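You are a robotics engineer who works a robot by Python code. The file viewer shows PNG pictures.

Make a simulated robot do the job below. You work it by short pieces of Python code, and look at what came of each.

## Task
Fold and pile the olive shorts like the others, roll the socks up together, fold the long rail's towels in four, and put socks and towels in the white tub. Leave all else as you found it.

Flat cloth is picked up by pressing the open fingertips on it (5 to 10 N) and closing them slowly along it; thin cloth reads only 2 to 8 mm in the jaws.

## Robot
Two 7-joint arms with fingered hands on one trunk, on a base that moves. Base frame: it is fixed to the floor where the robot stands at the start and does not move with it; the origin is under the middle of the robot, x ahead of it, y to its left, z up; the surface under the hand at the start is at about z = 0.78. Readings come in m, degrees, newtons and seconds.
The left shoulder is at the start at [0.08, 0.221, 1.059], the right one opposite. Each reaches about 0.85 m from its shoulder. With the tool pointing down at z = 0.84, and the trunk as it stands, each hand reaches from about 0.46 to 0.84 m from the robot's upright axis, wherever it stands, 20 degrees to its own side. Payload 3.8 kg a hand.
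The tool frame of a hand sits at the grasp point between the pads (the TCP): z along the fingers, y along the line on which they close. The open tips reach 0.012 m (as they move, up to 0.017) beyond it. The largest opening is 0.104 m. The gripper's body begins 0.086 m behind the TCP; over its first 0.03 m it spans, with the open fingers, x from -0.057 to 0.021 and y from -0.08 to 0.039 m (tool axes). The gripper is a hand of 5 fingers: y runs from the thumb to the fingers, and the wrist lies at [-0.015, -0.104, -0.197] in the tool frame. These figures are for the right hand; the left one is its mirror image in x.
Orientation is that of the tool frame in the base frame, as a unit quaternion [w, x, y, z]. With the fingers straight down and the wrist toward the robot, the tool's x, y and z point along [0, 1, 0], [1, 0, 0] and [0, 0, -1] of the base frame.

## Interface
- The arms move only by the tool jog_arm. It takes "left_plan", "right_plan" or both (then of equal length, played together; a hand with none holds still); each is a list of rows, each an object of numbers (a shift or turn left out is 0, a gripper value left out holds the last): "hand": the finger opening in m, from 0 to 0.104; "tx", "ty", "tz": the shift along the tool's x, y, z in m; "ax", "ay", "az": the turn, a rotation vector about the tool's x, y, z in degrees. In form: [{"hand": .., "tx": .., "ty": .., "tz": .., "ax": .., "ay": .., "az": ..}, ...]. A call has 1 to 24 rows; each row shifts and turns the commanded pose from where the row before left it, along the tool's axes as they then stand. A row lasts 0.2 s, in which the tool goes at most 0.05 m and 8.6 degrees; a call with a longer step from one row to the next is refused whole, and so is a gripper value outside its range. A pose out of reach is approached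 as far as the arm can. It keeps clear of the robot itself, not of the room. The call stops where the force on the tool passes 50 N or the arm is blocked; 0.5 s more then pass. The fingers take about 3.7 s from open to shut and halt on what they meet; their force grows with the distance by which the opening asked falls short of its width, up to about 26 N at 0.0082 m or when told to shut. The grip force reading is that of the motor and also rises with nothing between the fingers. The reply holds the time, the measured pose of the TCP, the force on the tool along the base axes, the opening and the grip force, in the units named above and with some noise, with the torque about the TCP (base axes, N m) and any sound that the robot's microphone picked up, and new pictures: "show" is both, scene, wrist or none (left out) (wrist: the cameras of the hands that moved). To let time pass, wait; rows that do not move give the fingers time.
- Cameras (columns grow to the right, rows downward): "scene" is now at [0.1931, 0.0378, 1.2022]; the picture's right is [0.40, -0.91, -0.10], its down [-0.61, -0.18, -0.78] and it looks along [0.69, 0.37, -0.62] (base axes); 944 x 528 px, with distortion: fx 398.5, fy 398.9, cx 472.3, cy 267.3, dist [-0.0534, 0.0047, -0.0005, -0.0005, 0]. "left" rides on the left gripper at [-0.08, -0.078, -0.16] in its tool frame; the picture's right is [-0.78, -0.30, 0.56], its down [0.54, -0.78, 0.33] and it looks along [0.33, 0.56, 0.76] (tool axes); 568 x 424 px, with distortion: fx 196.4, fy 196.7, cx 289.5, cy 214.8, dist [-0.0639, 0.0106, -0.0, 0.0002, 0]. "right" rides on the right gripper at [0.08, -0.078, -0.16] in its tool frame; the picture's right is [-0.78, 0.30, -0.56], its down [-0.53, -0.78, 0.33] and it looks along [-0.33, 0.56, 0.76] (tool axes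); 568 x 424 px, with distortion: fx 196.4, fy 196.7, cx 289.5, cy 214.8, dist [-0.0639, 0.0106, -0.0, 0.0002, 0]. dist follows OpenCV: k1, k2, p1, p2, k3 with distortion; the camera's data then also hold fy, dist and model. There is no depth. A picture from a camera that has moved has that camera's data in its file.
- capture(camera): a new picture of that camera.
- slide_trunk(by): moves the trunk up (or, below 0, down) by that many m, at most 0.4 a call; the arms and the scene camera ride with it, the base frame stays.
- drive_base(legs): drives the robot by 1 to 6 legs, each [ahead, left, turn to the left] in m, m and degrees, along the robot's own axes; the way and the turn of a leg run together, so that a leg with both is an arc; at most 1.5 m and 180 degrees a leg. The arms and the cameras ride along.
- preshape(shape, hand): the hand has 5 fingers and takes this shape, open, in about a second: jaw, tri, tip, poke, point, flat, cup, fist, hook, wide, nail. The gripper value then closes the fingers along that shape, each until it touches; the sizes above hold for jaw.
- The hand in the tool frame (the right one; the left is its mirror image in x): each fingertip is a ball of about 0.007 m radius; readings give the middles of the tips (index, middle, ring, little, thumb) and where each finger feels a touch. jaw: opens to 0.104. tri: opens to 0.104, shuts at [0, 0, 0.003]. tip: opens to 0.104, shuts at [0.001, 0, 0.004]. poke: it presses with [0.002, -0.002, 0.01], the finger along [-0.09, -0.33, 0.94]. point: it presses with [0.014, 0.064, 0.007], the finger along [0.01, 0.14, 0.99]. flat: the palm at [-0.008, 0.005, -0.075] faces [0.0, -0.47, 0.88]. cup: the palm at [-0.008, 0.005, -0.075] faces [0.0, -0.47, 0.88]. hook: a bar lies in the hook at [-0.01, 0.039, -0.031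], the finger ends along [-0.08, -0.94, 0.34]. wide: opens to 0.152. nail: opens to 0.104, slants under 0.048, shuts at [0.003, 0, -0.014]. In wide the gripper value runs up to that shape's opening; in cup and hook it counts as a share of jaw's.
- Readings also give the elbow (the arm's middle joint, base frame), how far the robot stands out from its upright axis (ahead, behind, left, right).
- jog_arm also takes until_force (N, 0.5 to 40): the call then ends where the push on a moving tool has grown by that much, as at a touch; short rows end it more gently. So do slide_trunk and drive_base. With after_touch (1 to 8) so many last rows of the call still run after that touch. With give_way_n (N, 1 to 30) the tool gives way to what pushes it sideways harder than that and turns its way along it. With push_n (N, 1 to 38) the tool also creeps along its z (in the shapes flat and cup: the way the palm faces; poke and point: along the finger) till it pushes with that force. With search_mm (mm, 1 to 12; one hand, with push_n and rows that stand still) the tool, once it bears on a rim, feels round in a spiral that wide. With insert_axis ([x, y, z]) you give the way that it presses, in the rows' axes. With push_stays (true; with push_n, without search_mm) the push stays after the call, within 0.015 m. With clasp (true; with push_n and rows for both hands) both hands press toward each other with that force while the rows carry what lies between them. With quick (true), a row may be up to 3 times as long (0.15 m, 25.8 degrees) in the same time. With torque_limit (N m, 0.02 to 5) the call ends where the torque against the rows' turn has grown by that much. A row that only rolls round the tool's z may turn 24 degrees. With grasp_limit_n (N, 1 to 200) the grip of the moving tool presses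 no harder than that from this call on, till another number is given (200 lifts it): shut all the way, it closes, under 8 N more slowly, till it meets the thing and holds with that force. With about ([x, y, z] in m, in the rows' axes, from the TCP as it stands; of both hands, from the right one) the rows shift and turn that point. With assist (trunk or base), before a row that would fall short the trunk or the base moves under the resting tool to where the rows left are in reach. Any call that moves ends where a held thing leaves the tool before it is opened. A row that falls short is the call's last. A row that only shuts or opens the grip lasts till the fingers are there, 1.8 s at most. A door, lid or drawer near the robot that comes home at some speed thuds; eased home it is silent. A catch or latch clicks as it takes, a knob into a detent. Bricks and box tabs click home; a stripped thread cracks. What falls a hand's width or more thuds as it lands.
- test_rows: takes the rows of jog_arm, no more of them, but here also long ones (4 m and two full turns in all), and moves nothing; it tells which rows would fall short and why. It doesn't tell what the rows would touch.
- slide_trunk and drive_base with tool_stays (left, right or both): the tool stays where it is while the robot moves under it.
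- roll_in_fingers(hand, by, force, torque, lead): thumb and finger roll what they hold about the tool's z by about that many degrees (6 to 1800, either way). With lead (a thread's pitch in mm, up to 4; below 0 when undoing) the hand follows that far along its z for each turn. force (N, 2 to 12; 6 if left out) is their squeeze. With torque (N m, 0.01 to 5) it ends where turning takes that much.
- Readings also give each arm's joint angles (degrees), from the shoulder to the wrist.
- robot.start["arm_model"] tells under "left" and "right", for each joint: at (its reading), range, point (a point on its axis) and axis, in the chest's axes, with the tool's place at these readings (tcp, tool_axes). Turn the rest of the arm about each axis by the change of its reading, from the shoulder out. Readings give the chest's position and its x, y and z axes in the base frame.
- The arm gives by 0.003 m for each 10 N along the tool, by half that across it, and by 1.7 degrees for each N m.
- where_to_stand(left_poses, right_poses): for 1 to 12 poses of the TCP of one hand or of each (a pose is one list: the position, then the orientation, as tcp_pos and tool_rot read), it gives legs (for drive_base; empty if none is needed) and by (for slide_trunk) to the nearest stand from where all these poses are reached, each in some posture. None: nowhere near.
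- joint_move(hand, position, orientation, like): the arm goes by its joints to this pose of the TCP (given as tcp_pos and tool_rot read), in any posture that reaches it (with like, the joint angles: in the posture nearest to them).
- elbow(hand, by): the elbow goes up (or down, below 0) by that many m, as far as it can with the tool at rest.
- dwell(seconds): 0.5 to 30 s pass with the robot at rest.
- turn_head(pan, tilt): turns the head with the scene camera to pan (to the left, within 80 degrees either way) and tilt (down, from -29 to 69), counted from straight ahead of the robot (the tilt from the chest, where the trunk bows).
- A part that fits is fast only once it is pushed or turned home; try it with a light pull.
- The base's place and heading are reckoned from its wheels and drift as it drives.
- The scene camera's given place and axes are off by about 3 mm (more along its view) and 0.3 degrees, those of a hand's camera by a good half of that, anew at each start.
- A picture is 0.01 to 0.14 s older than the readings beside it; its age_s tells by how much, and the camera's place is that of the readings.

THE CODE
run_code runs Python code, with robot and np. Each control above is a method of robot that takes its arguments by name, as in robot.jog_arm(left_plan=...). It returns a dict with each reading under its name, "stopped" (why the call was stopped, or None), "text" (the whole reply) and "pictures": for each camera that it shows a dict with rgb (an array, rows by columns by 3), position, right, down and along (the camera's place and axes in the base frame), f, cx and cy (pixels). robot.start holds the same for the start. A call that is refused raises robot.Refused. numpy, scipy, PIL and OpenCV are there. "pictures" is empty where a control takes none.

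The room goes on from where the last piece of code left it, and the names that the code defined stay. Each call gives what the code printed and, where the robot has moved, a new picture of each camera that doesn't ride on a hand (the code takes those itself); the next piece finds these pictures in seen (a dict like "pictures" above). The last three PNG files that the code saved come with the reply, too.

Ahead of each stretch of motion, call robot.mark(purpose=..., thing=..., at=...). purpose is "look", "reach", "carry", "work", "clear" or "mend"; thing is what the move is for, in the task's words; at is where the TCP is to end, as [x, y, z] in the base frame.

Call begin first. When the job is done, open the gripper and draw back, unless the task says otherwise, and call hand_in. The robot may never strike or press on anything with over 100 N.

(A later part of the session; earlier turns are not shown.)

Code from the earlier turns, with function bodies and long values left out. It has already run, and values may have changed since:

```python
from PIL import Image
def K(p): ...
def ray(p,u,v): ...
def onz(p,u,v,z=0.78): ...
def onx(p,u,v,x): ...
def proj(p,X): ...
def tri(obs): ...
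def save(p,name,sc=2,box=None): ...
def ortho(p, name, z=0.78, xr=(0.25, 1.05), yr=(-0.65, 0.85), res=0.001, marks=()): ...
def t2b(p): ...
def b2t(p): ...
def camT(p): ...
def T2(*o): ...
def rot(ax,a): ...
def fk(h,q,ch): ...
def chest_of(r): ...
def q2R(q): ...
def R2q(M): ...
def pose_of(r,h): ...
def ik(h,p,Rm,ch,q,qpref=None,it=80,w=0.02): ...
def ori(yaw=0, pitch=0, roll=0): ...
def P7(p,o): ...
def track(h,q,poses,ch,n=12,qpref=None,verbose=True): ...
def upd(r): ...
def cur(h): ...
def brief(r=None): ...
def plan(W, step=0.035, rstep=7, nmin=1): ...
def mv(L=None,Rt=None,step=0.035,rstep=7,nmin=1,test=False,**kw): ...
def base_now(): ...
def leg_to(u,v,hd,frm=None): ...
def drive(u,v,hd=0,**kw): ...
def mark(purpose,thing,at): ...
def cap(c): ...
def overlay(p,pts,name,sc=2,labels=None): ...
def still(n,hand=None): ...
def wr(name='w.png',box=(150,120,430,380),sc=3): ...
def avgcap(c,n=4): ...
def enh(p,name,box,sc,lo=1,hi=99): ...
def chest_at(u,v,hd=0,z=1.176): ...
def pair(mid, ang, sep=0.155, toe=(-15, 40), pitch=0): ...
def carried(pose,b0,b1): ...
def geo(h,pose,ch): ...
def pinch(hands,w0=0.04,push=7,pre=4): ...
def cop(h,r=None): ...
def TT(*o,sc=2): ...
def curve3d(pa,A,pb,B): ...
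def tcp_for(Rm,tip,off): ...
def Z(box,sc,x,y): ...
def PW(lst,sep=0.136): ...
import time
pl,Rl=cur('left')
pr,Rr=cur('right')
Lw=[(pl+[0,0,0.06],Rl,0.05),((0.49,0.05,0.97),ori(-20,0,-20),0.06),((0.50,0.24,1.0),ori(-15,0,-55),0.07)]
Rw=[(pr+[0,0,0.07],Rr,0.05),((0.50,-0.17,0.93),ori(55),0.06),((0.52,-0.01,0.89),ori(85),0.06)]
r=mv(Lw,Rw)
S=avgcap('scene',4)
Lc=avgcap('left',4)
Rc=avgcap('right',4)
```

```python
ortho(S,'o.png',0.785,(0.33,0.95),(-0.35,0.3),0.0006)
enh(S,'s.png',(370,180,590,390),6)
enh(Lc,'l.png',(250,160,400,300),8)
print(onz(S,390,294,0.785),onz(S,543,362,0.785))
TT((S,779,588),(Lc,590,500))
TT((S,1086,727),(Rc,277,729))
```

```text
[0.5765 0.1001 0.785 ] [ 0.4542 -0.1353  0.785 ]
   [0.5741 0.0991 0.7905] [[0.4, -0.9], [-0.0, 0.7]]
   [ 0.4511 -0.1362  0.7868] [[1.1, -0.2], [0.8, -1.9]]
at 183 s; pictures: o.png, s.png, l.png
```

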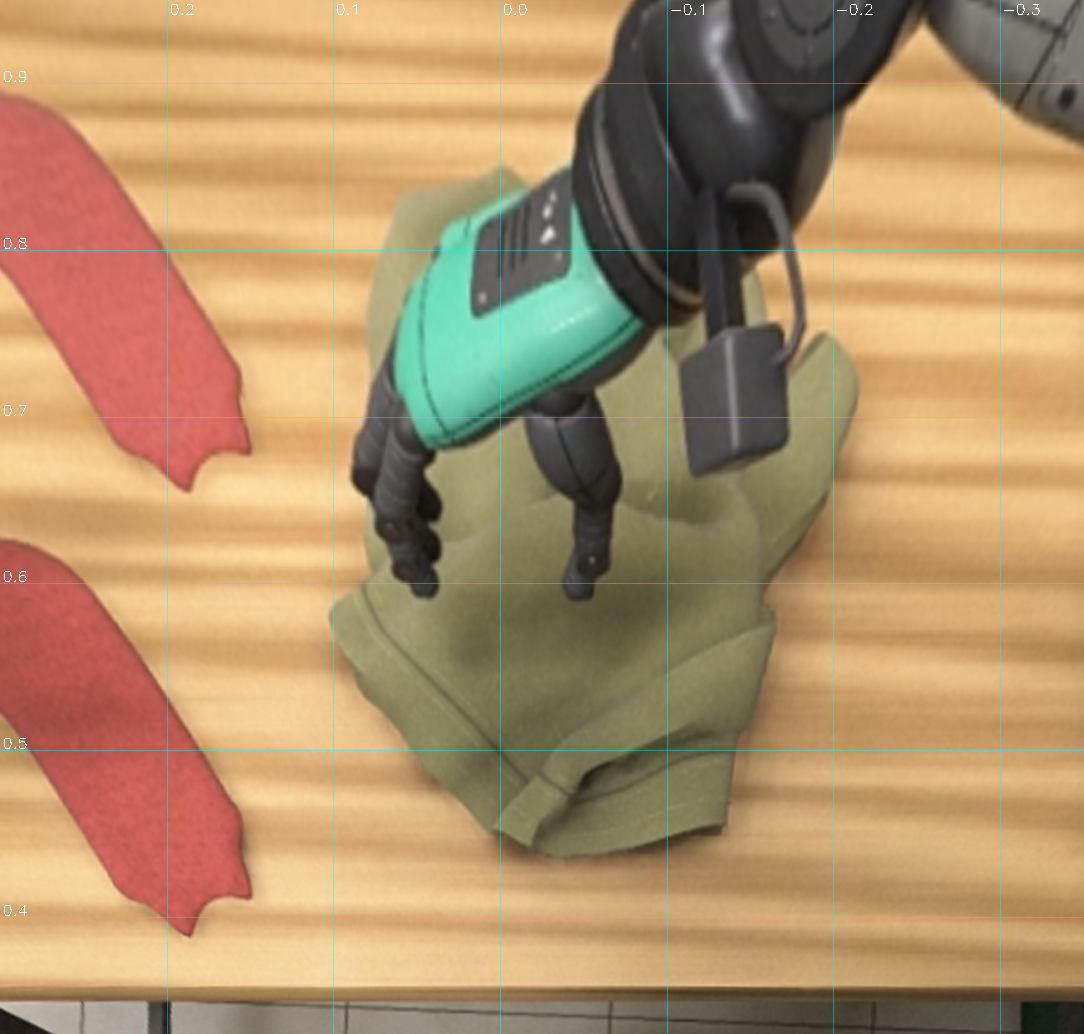

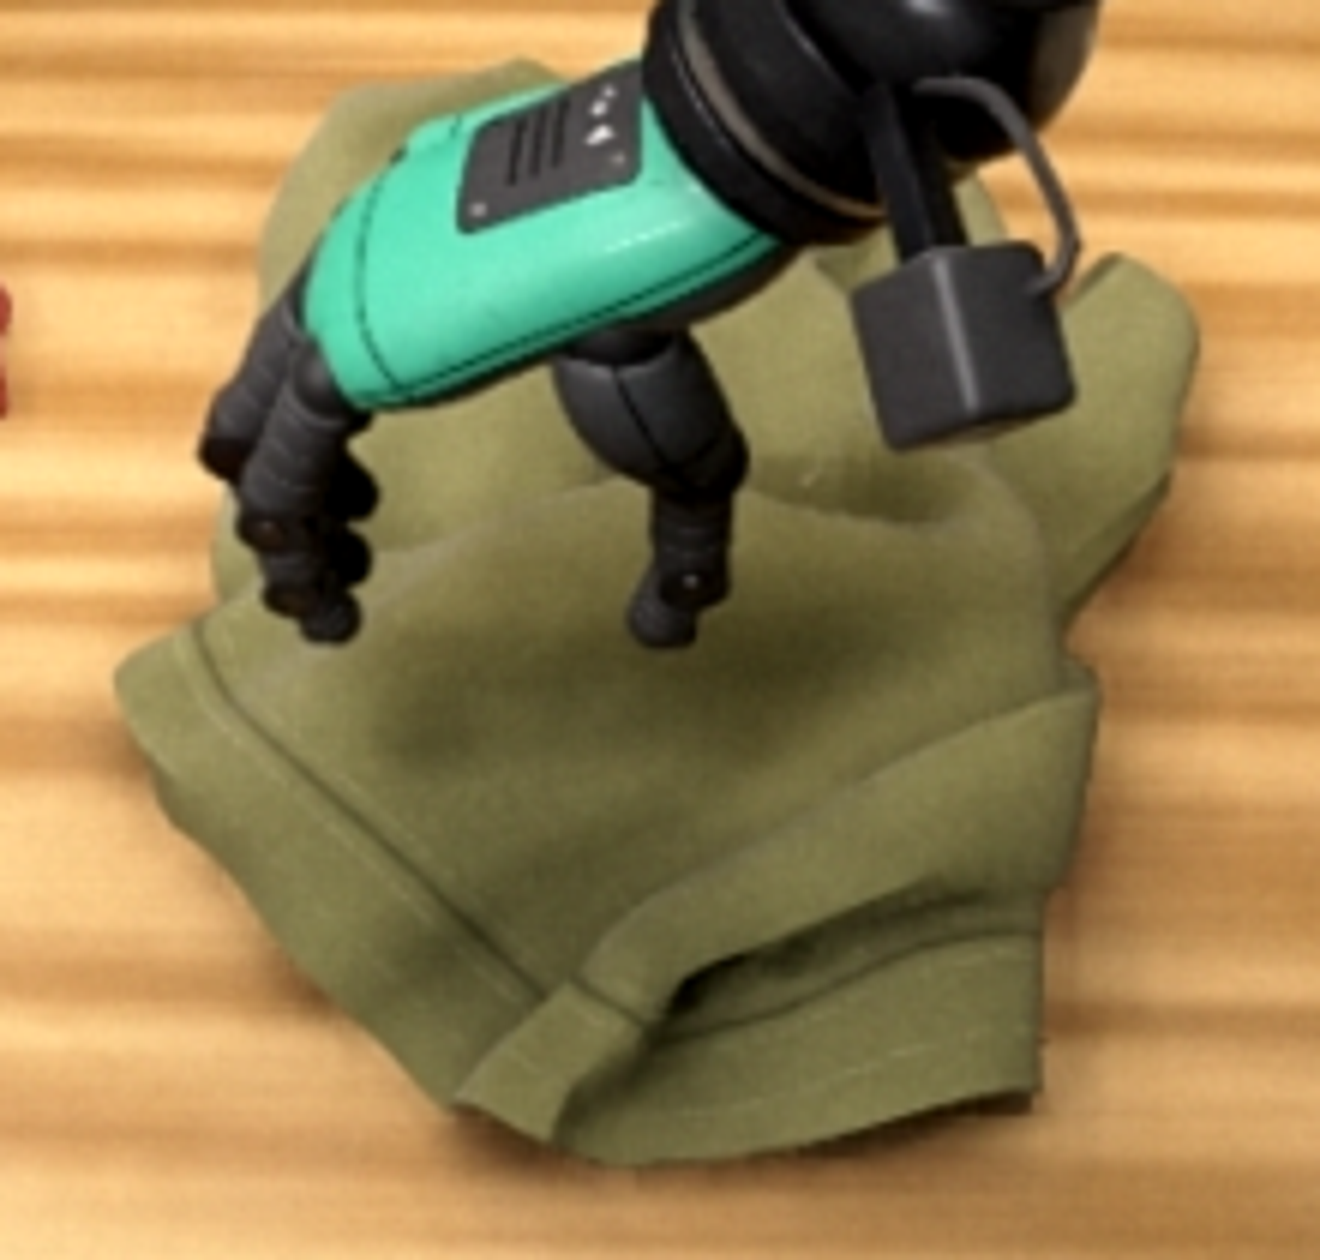

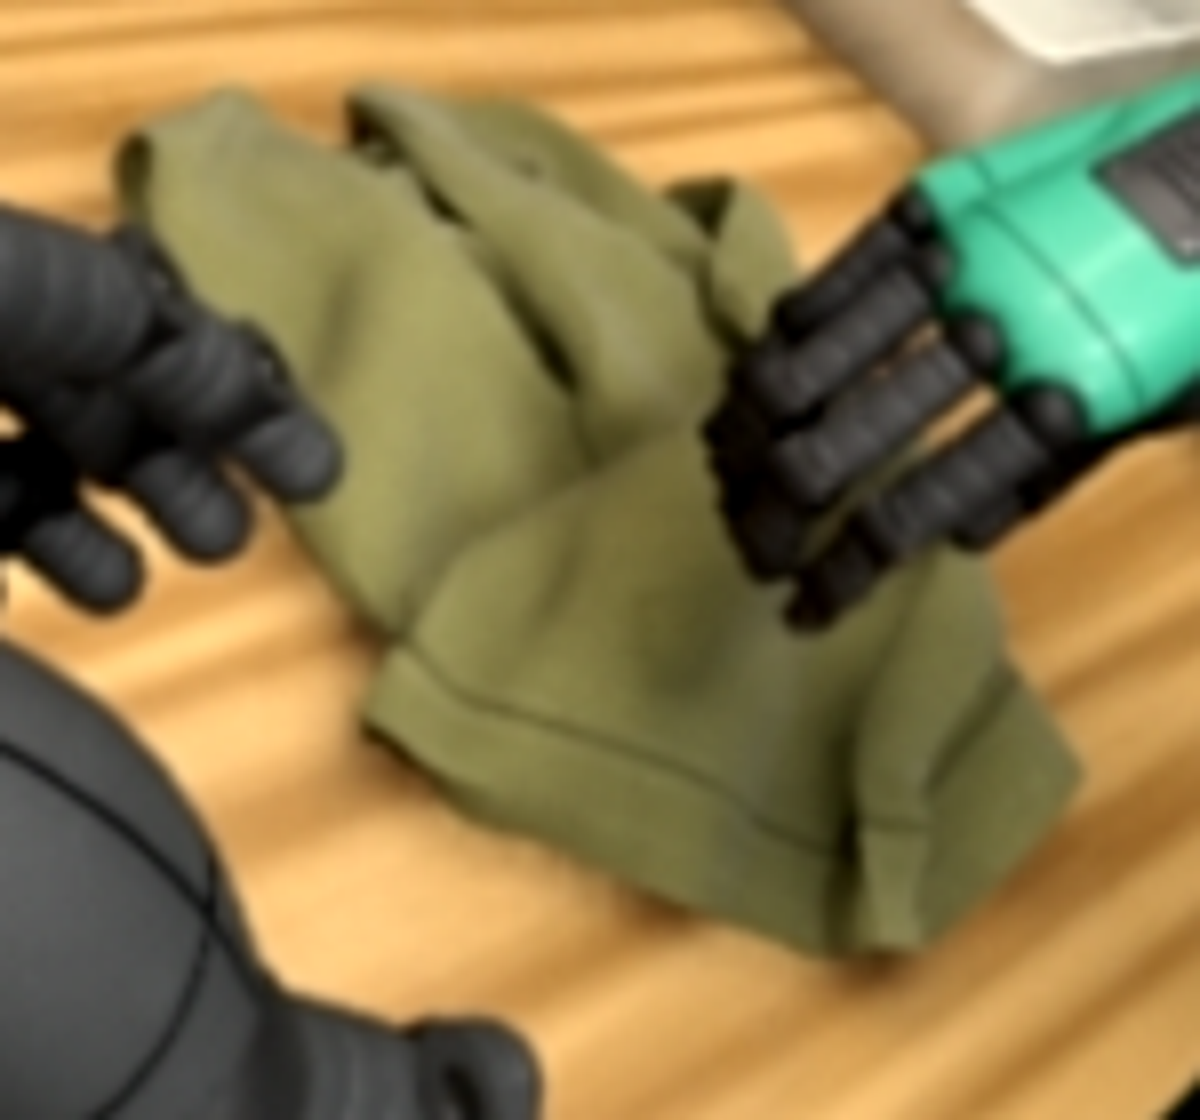

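```python
mark('reach','olive shorts',(0.574,0.072,0.793))
r=mv(Rt=[((0.570,0.068,0.85),ori(100),0.06),((0.574,0.072,0.800),ori(100),0.06)],step=0.025);brief()
r=pinch(['right'],w0=0.06,push=7,pre=4);brief();print(r['right_fingertips'])
Lc=cap('left');Rc=cap('right');enh(Lc,'l.png',(250,160,400,300),8);save(Rc,'r.png',3,(150,120,430,380))
```

```text
left [0.5012 0.2397 1.0015] z [-0.21 -0.79 -0.58] y [ 0.97 -0.26  0.  ] F [ 1.5006 -0.5551  0.3   ] w 0.0717 g 0.0 q [90, 89, -94, 103, 150, -49, -13] elb [0.12 0.48 1.16]
right [0.5736 0.0716 0.8005] z [-0.  0. -1.] y [-0.17  0.98  0.  ] F [-0.2326 -0.3405  0.3   ] w 0.0577 g 0.1 q [75, 3, -83, 49, 104, -61, -65] elb [ 0.37 -0.24  1.06]
t 185.1 base [ 0.0488 -0.0367] -0.3 chest z 1.1737
left [0.5002 0.2399 1.0019] z [-0.21 -0.79 -0.58] y [ 0.97 -0.26  0.01] F [ 1.4068 -0.5204  0.3   ] w 0.0717 g 0.0 q [90, 89, -94, 103, 150, -49, -13] elb [0.12 0.48 1.16]
right [0.573  0.0723 0.7917] z [-0.  0. -1.] y [-0.17  0.98  0.  ] F [-1.3645 -1.0946  7.4   ] w 0.0101 g 25.4 q [74, 3, -83, 48, 103, -60, -66] elb [ 0.36 -0.24  1.06]
t 190.6 base [ 0.0488 -0.0367] -0.3 chest z 1.1737
[[0.0031, 0.014, 0.0031], [-0.0112, 0.0138, 0.0043], [-0.0284, 0.0081, 0.0], [-0.043, 0.0106, -0.0118], [0.0004, -0.0045, -0.0001]]
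at 191 s; pictures: scene, l.png, r.png
```

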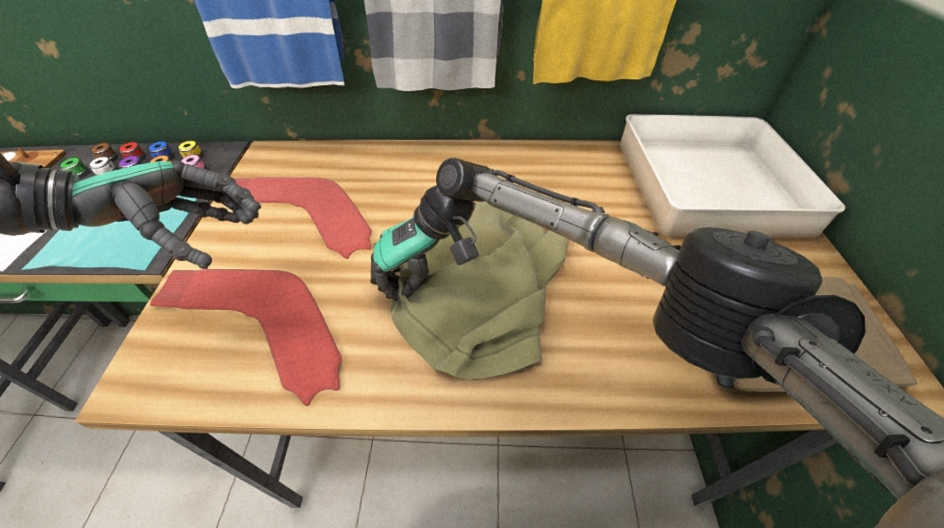

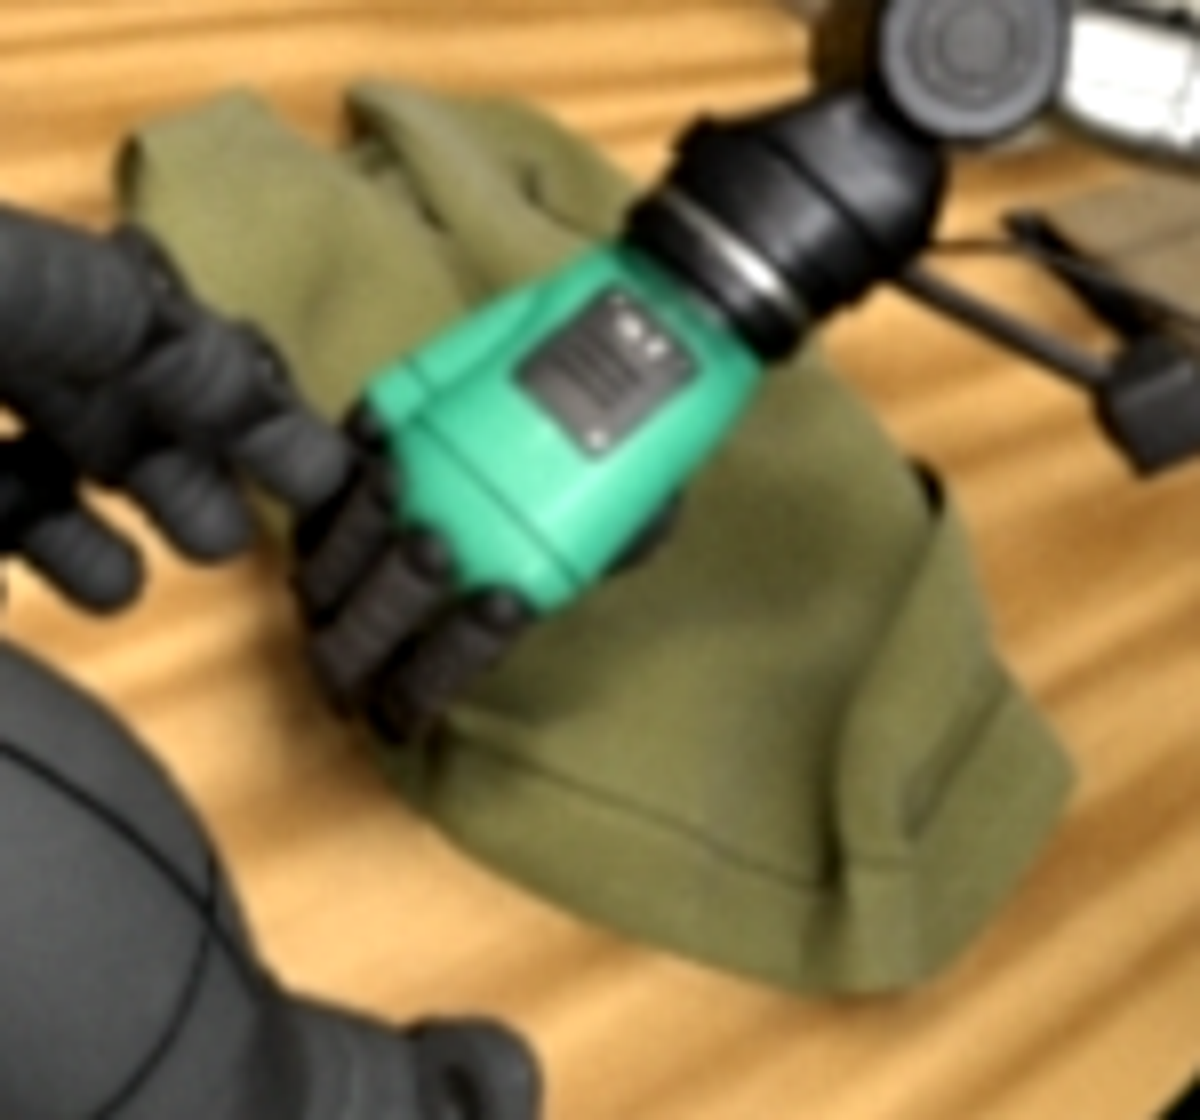

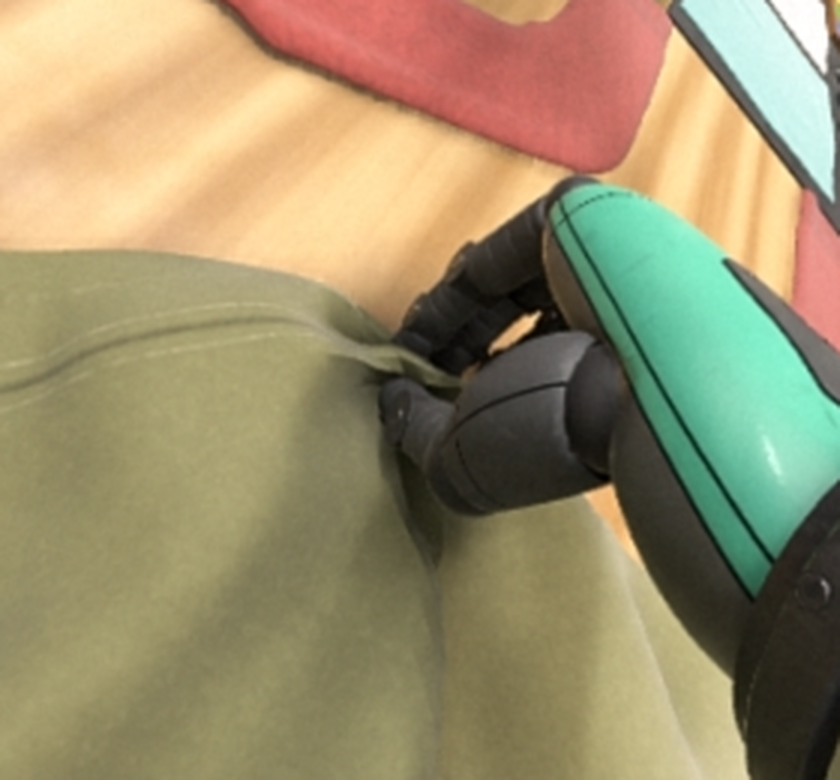

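```python
Rw=[((0.575,0.06,0.86),ori(100)),((0.58,-0.02,1.0),ori(65)),((0.58,-0.14,1.16),ori(25,10,10)),((0.57,-0.22,1.30),ori(-10,20,25))]
t=mv(Rt=Rw,test=True)
if 'every row' in t['text']:
    mark('mend','olive shorts',Rw[-1][0]);r=mv(Rt=Rw,step=0.03);brief()
    S=avgcap('scene',4);Lc=avgcap('left',4);Rc=avgcap('right',4);save(S,'s.png',2);save(Lc,'l.png',2);save(Rc,'r.png',2)
```

```text
19 rows; every row is in reach
right fingertips at the last pose, as now bent (base frame): [[0.624, 0.0, 1.3], [0.629, -0.013, 1.294], [0.628, -0.029, 1.288], [0.631, -0.048, 1.294], [0.608, -0.007, 1.296]]
left [0.501  0.2399 1.0014] z [-0.21 -0.79 -0.58] y [ 0.97 -0.26  0.  ] F [ 1.5353 -0.4613  0.3   ] w 0.0717 g 0.2 q [90, 89, -94, 103, 150, -49, -13] elb [0.12 0.48 1.16]
right [ 0.5708 -0.219   1.2972] z [ 0.38  0.36 -0.85] y [ 0.93 -0.16  0.34] F [ 0.1182 -0.257  -2.8   ] w 0.0017 g 25.9 q [117, 63, -67, 111, 76, -75, 65] elb [ 0.24 -0.5   1.23]
t 195.5 base [ 0.0488 -0.0367] -0.3 chest z 1.1743
at 196 s; pictures: scene, s.png, l.png, r.png
```

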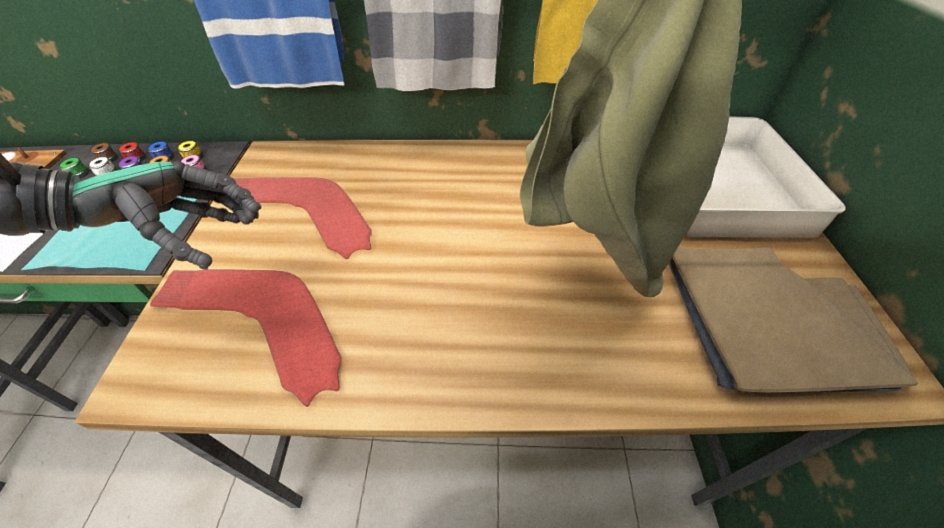

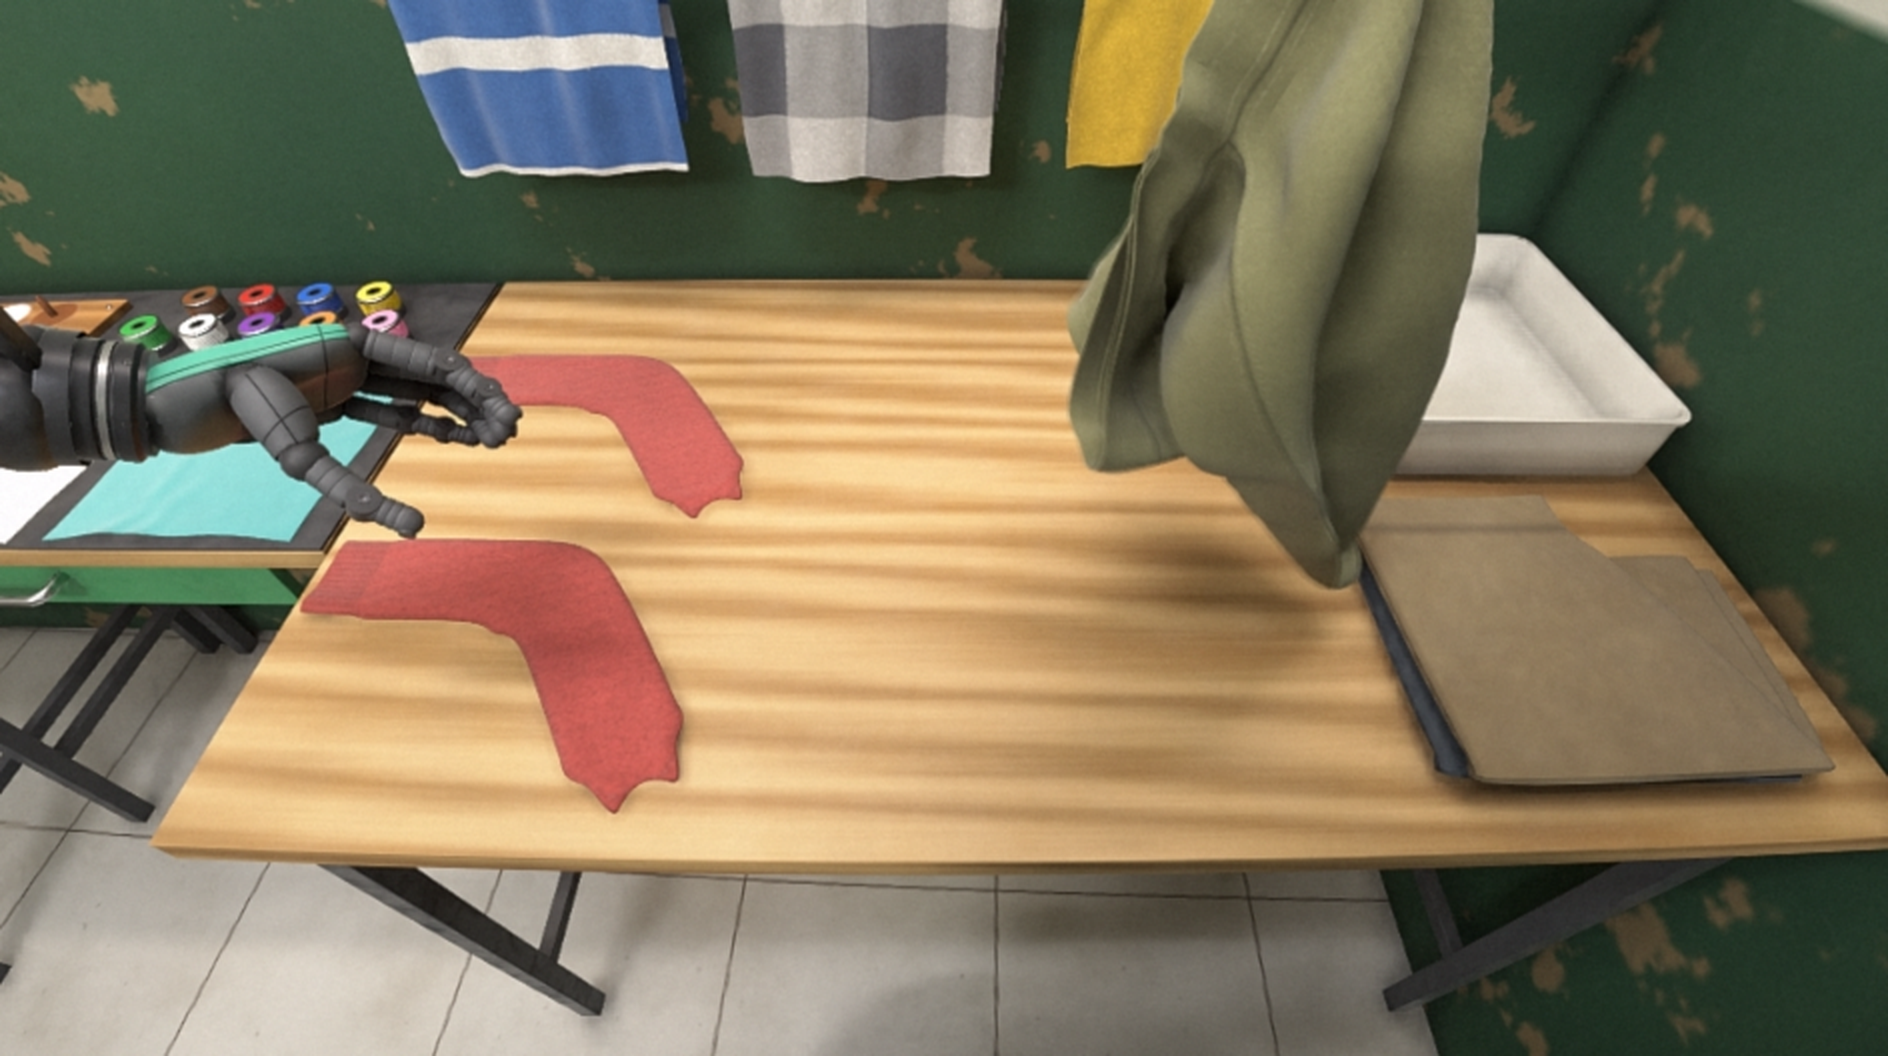

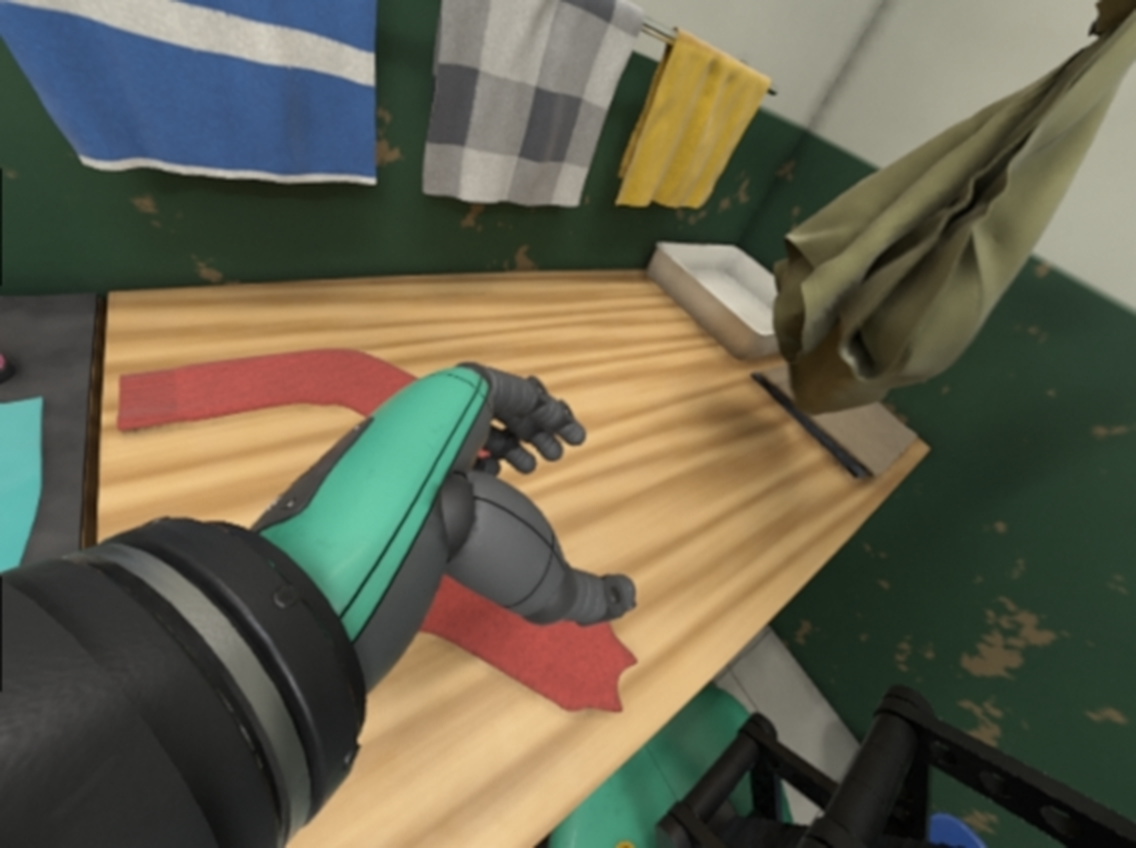

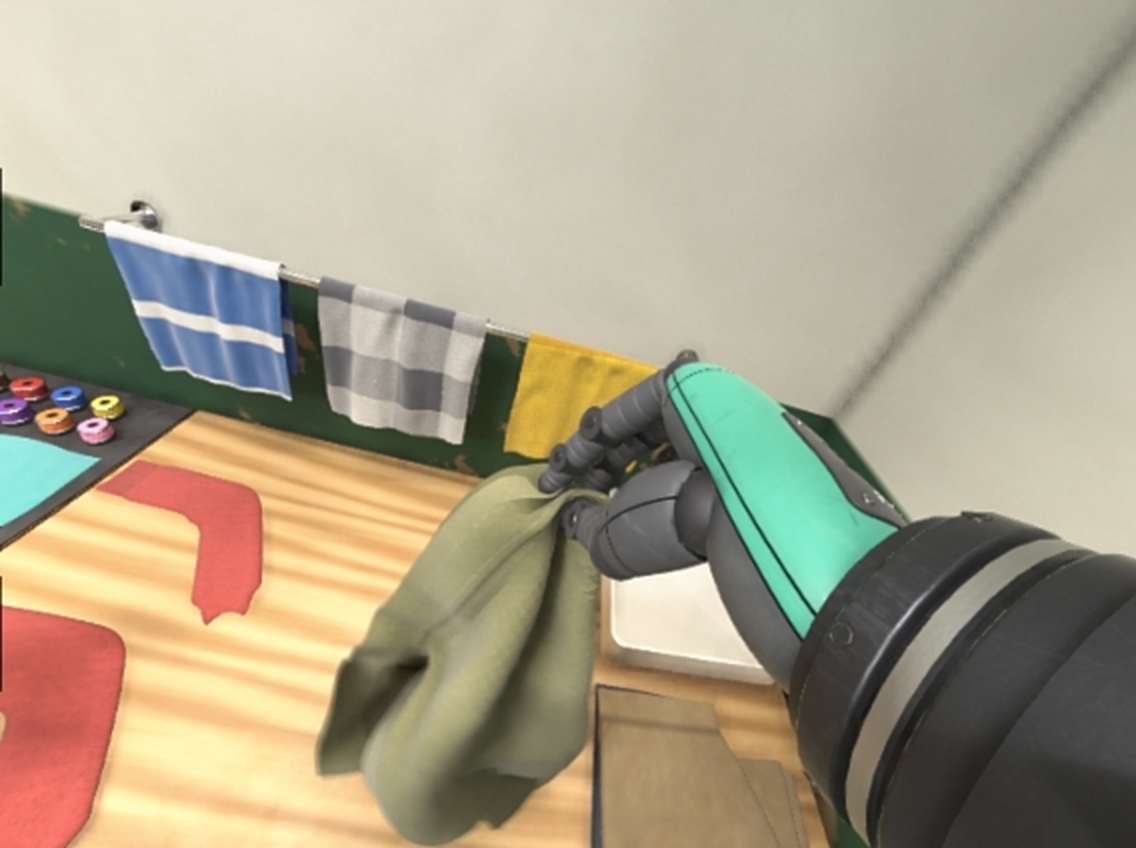

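```python
S=avgcap('scene',6);Lc=avgcap('left',8);Rc=avgcap('right',6)
enh(S,'s.png',(510,0,760,310),4)
enh(Lc,'l.png',(370,0,568,220),6)
enh(Rc,'r.png',(145,220,320,424),6)
TT((S,1098,470),(Rc,318,775))
TT((S,1345,588),(Rc,430,843))
TT((S,1345,588),(Lc,810,413))
TT((S,1098,470),(Lc,845,370))
```

```text
[ 0.4871 -0.1056  1.013 ] [[-9.0, -5.2], [4.6, 5.5]]
   [ 0.4451 -0.2148  0.9846] [[-27.5, -16.3], [10.7, 20.4]]
   [ 0.5412 -0.3345  0.8355] [[0.5, -1.9], [-0.1, 0.9]]
   [ 0.515  -0.1233  0.9916] [[1.4, -8.3], [-0.4, 4.5]]
at 201 s; pictures: s.png, l.png, r.png
```

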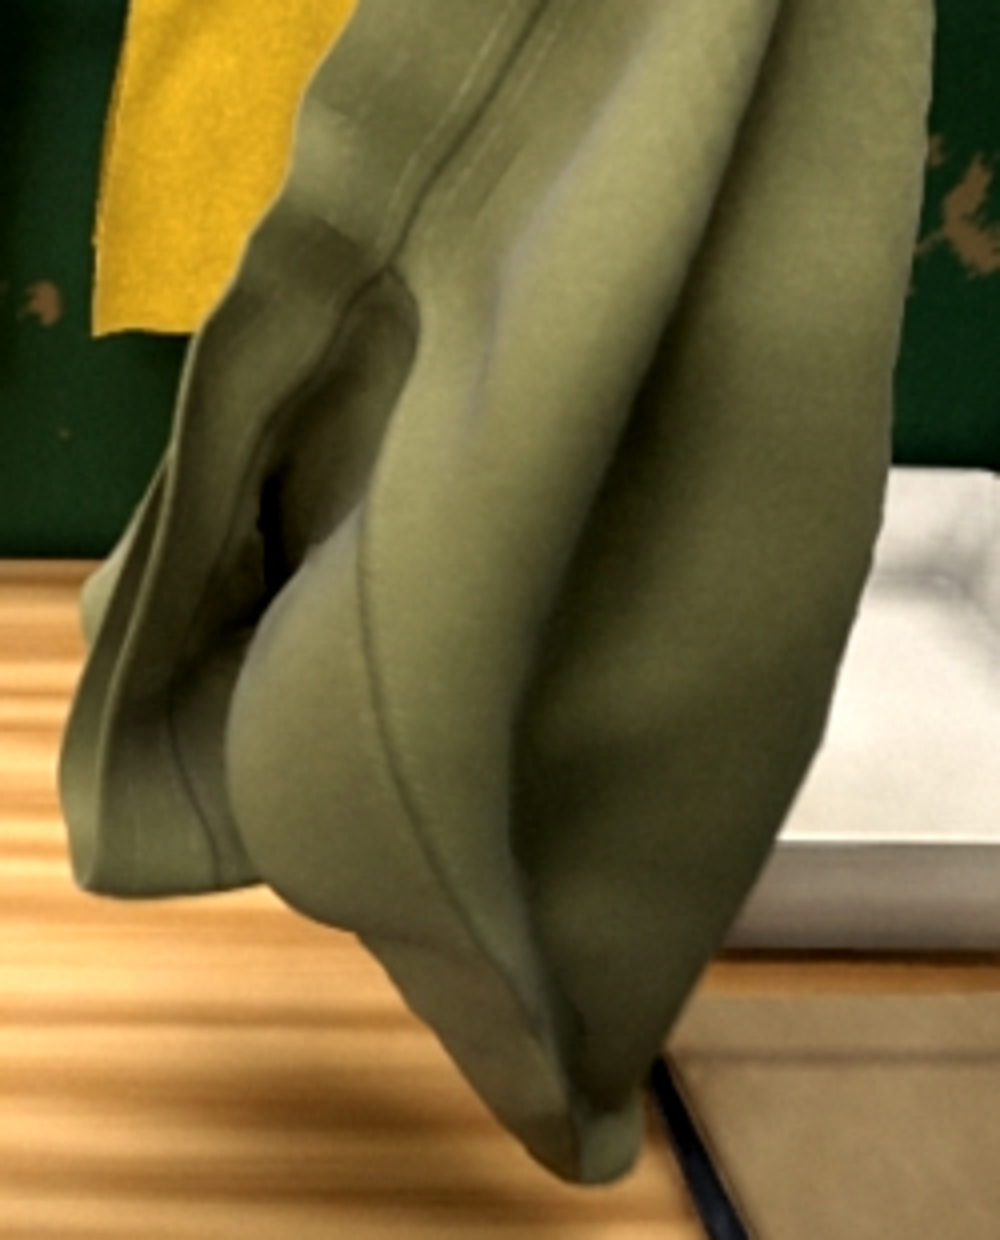

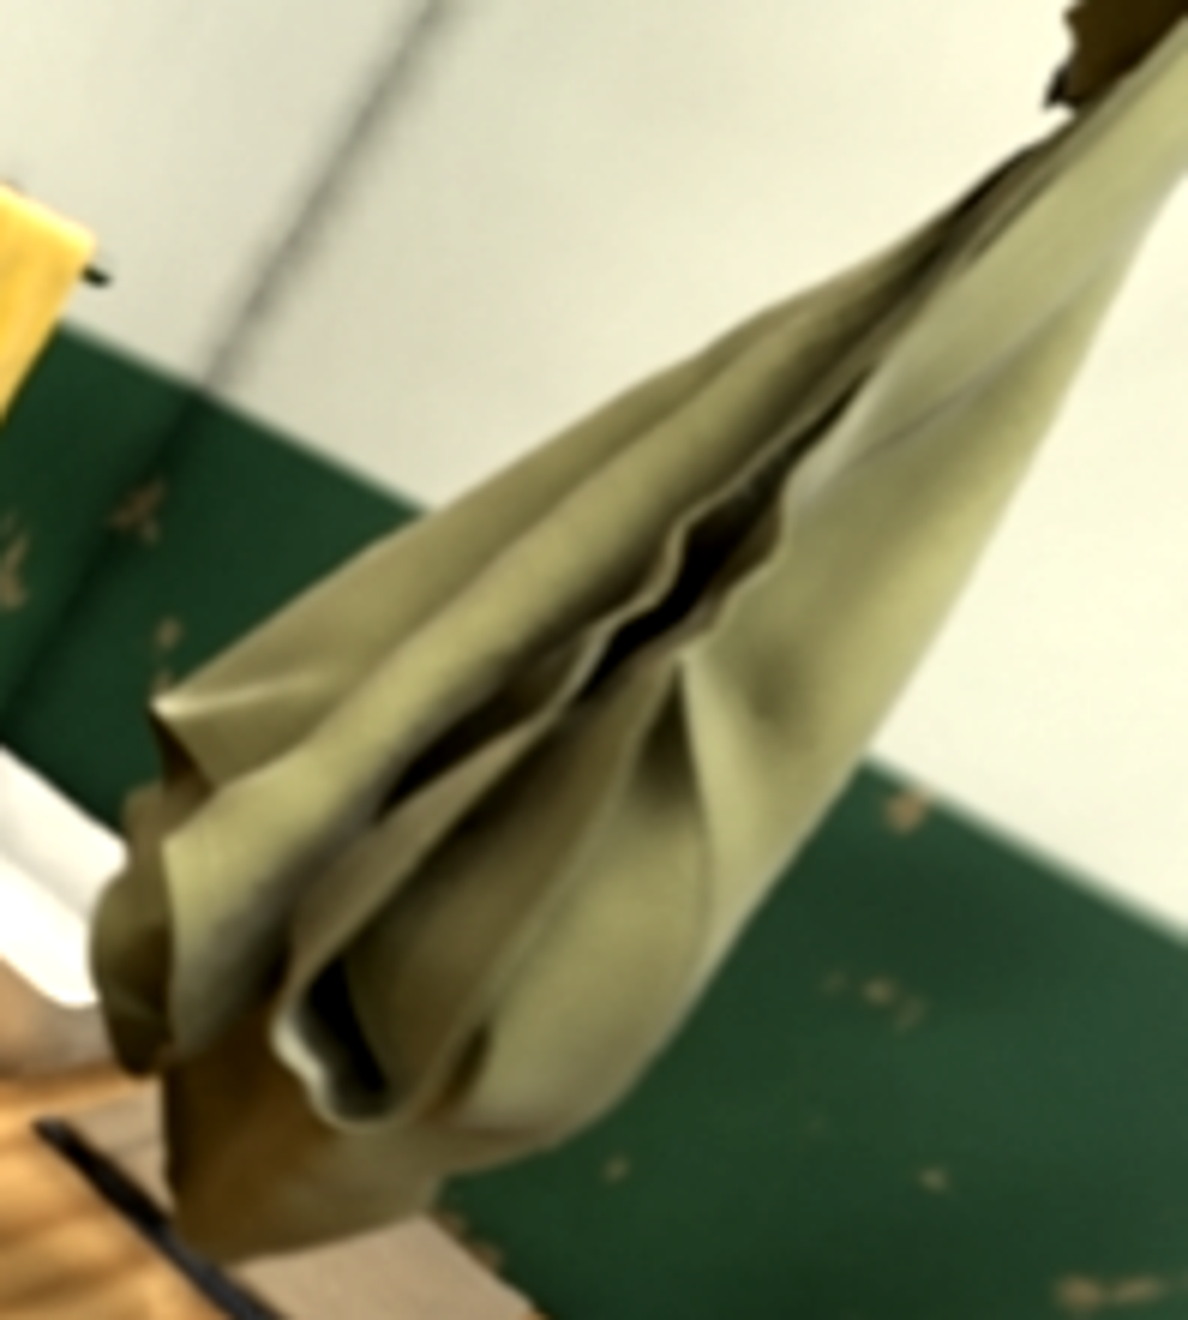

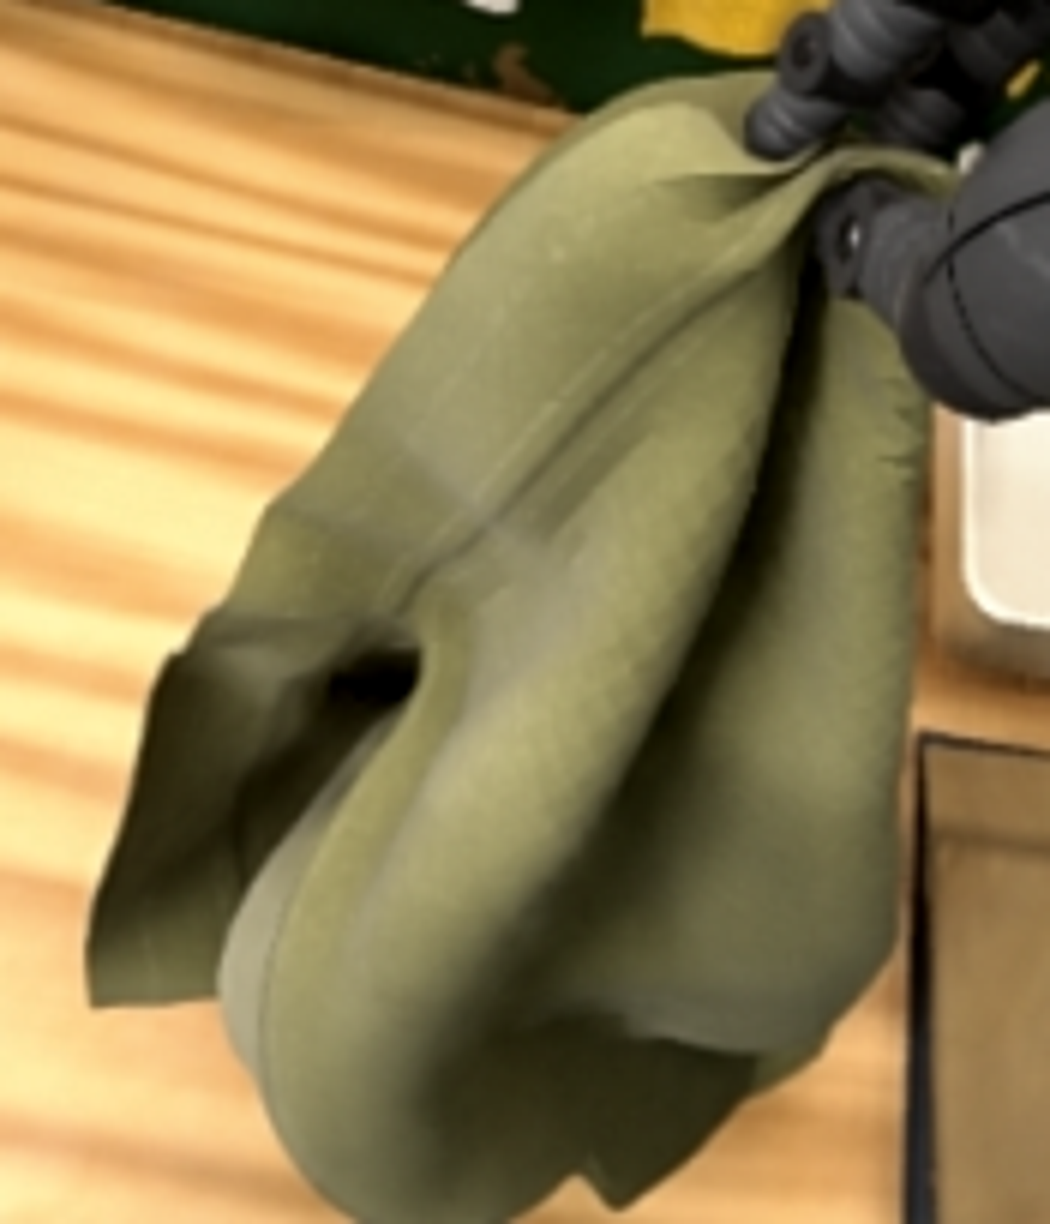

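```python
time.sleep(3)
S2=avgcap('scene',4);Lc2=avgcap('left',6);Rc2=avgcap('right',4)
print(np.abs(S2['rgb'].astype(float)-S['rgb']).max(axis=2)[0:310,510:760].mean())
S,Lc,Rc=S2,Lc2,Rc2
TT((S,2*532,2*222.5),(Rc,2*160.3,2*387.5))
TT((S,2*532,2*222.5),(Lc,2*431.7,2*187.5))
TT((S,2*532,2*222.5),(Lc,2*431.7,2*187.5),(Rc,2*160.3,2*387.5))
TT((S,2*525,2*195),(Lc,2*415.8,2*171.7))
TT((S,2*531,2*151),(Lc,2*397.5,2*141.7))
TT((S,2*656,2*296),(Lc,2*406,2*210))
enh(S,'s.png',(510,0,760,310),4)
im=Image.fromarray(Lc['rgb']).crop((330,0,568,260)).resize((1428,1560),Image.BICUBIC).rotate(38,Image.BICUBIC);im.resize((1000,1092)).save('l.png')
save(Rc,'r.png',2)
```

```text
6.739922580645161
   [ 0.4925 -0.0978  1.0179] [[0.7, 0.4], [-0.4, -0.4]]
   [ 0.5007 -0.0988  1.0136] [[0.3, -1.9], [-0.1, 1.0]]
   [ 0.497  -0.0977  1.0148] [[-0.2, -0.4], [1.6, 2.0], [1.4, -3.6]]
   [ 0.5428 -0.0946  1.0178] [[0.3, -2.1], [-0.2, 1.2]]
   [ 0.6151 -0.107   1.0335] [[0.3, -5.1], [-0.5, 2.9]]
   [ 0.5275 -0.3007  0.8466] [[0.3, -1.0], [-0.0, 0.5]]
at 206 s; pictures: s.png, l.png, r.png
```

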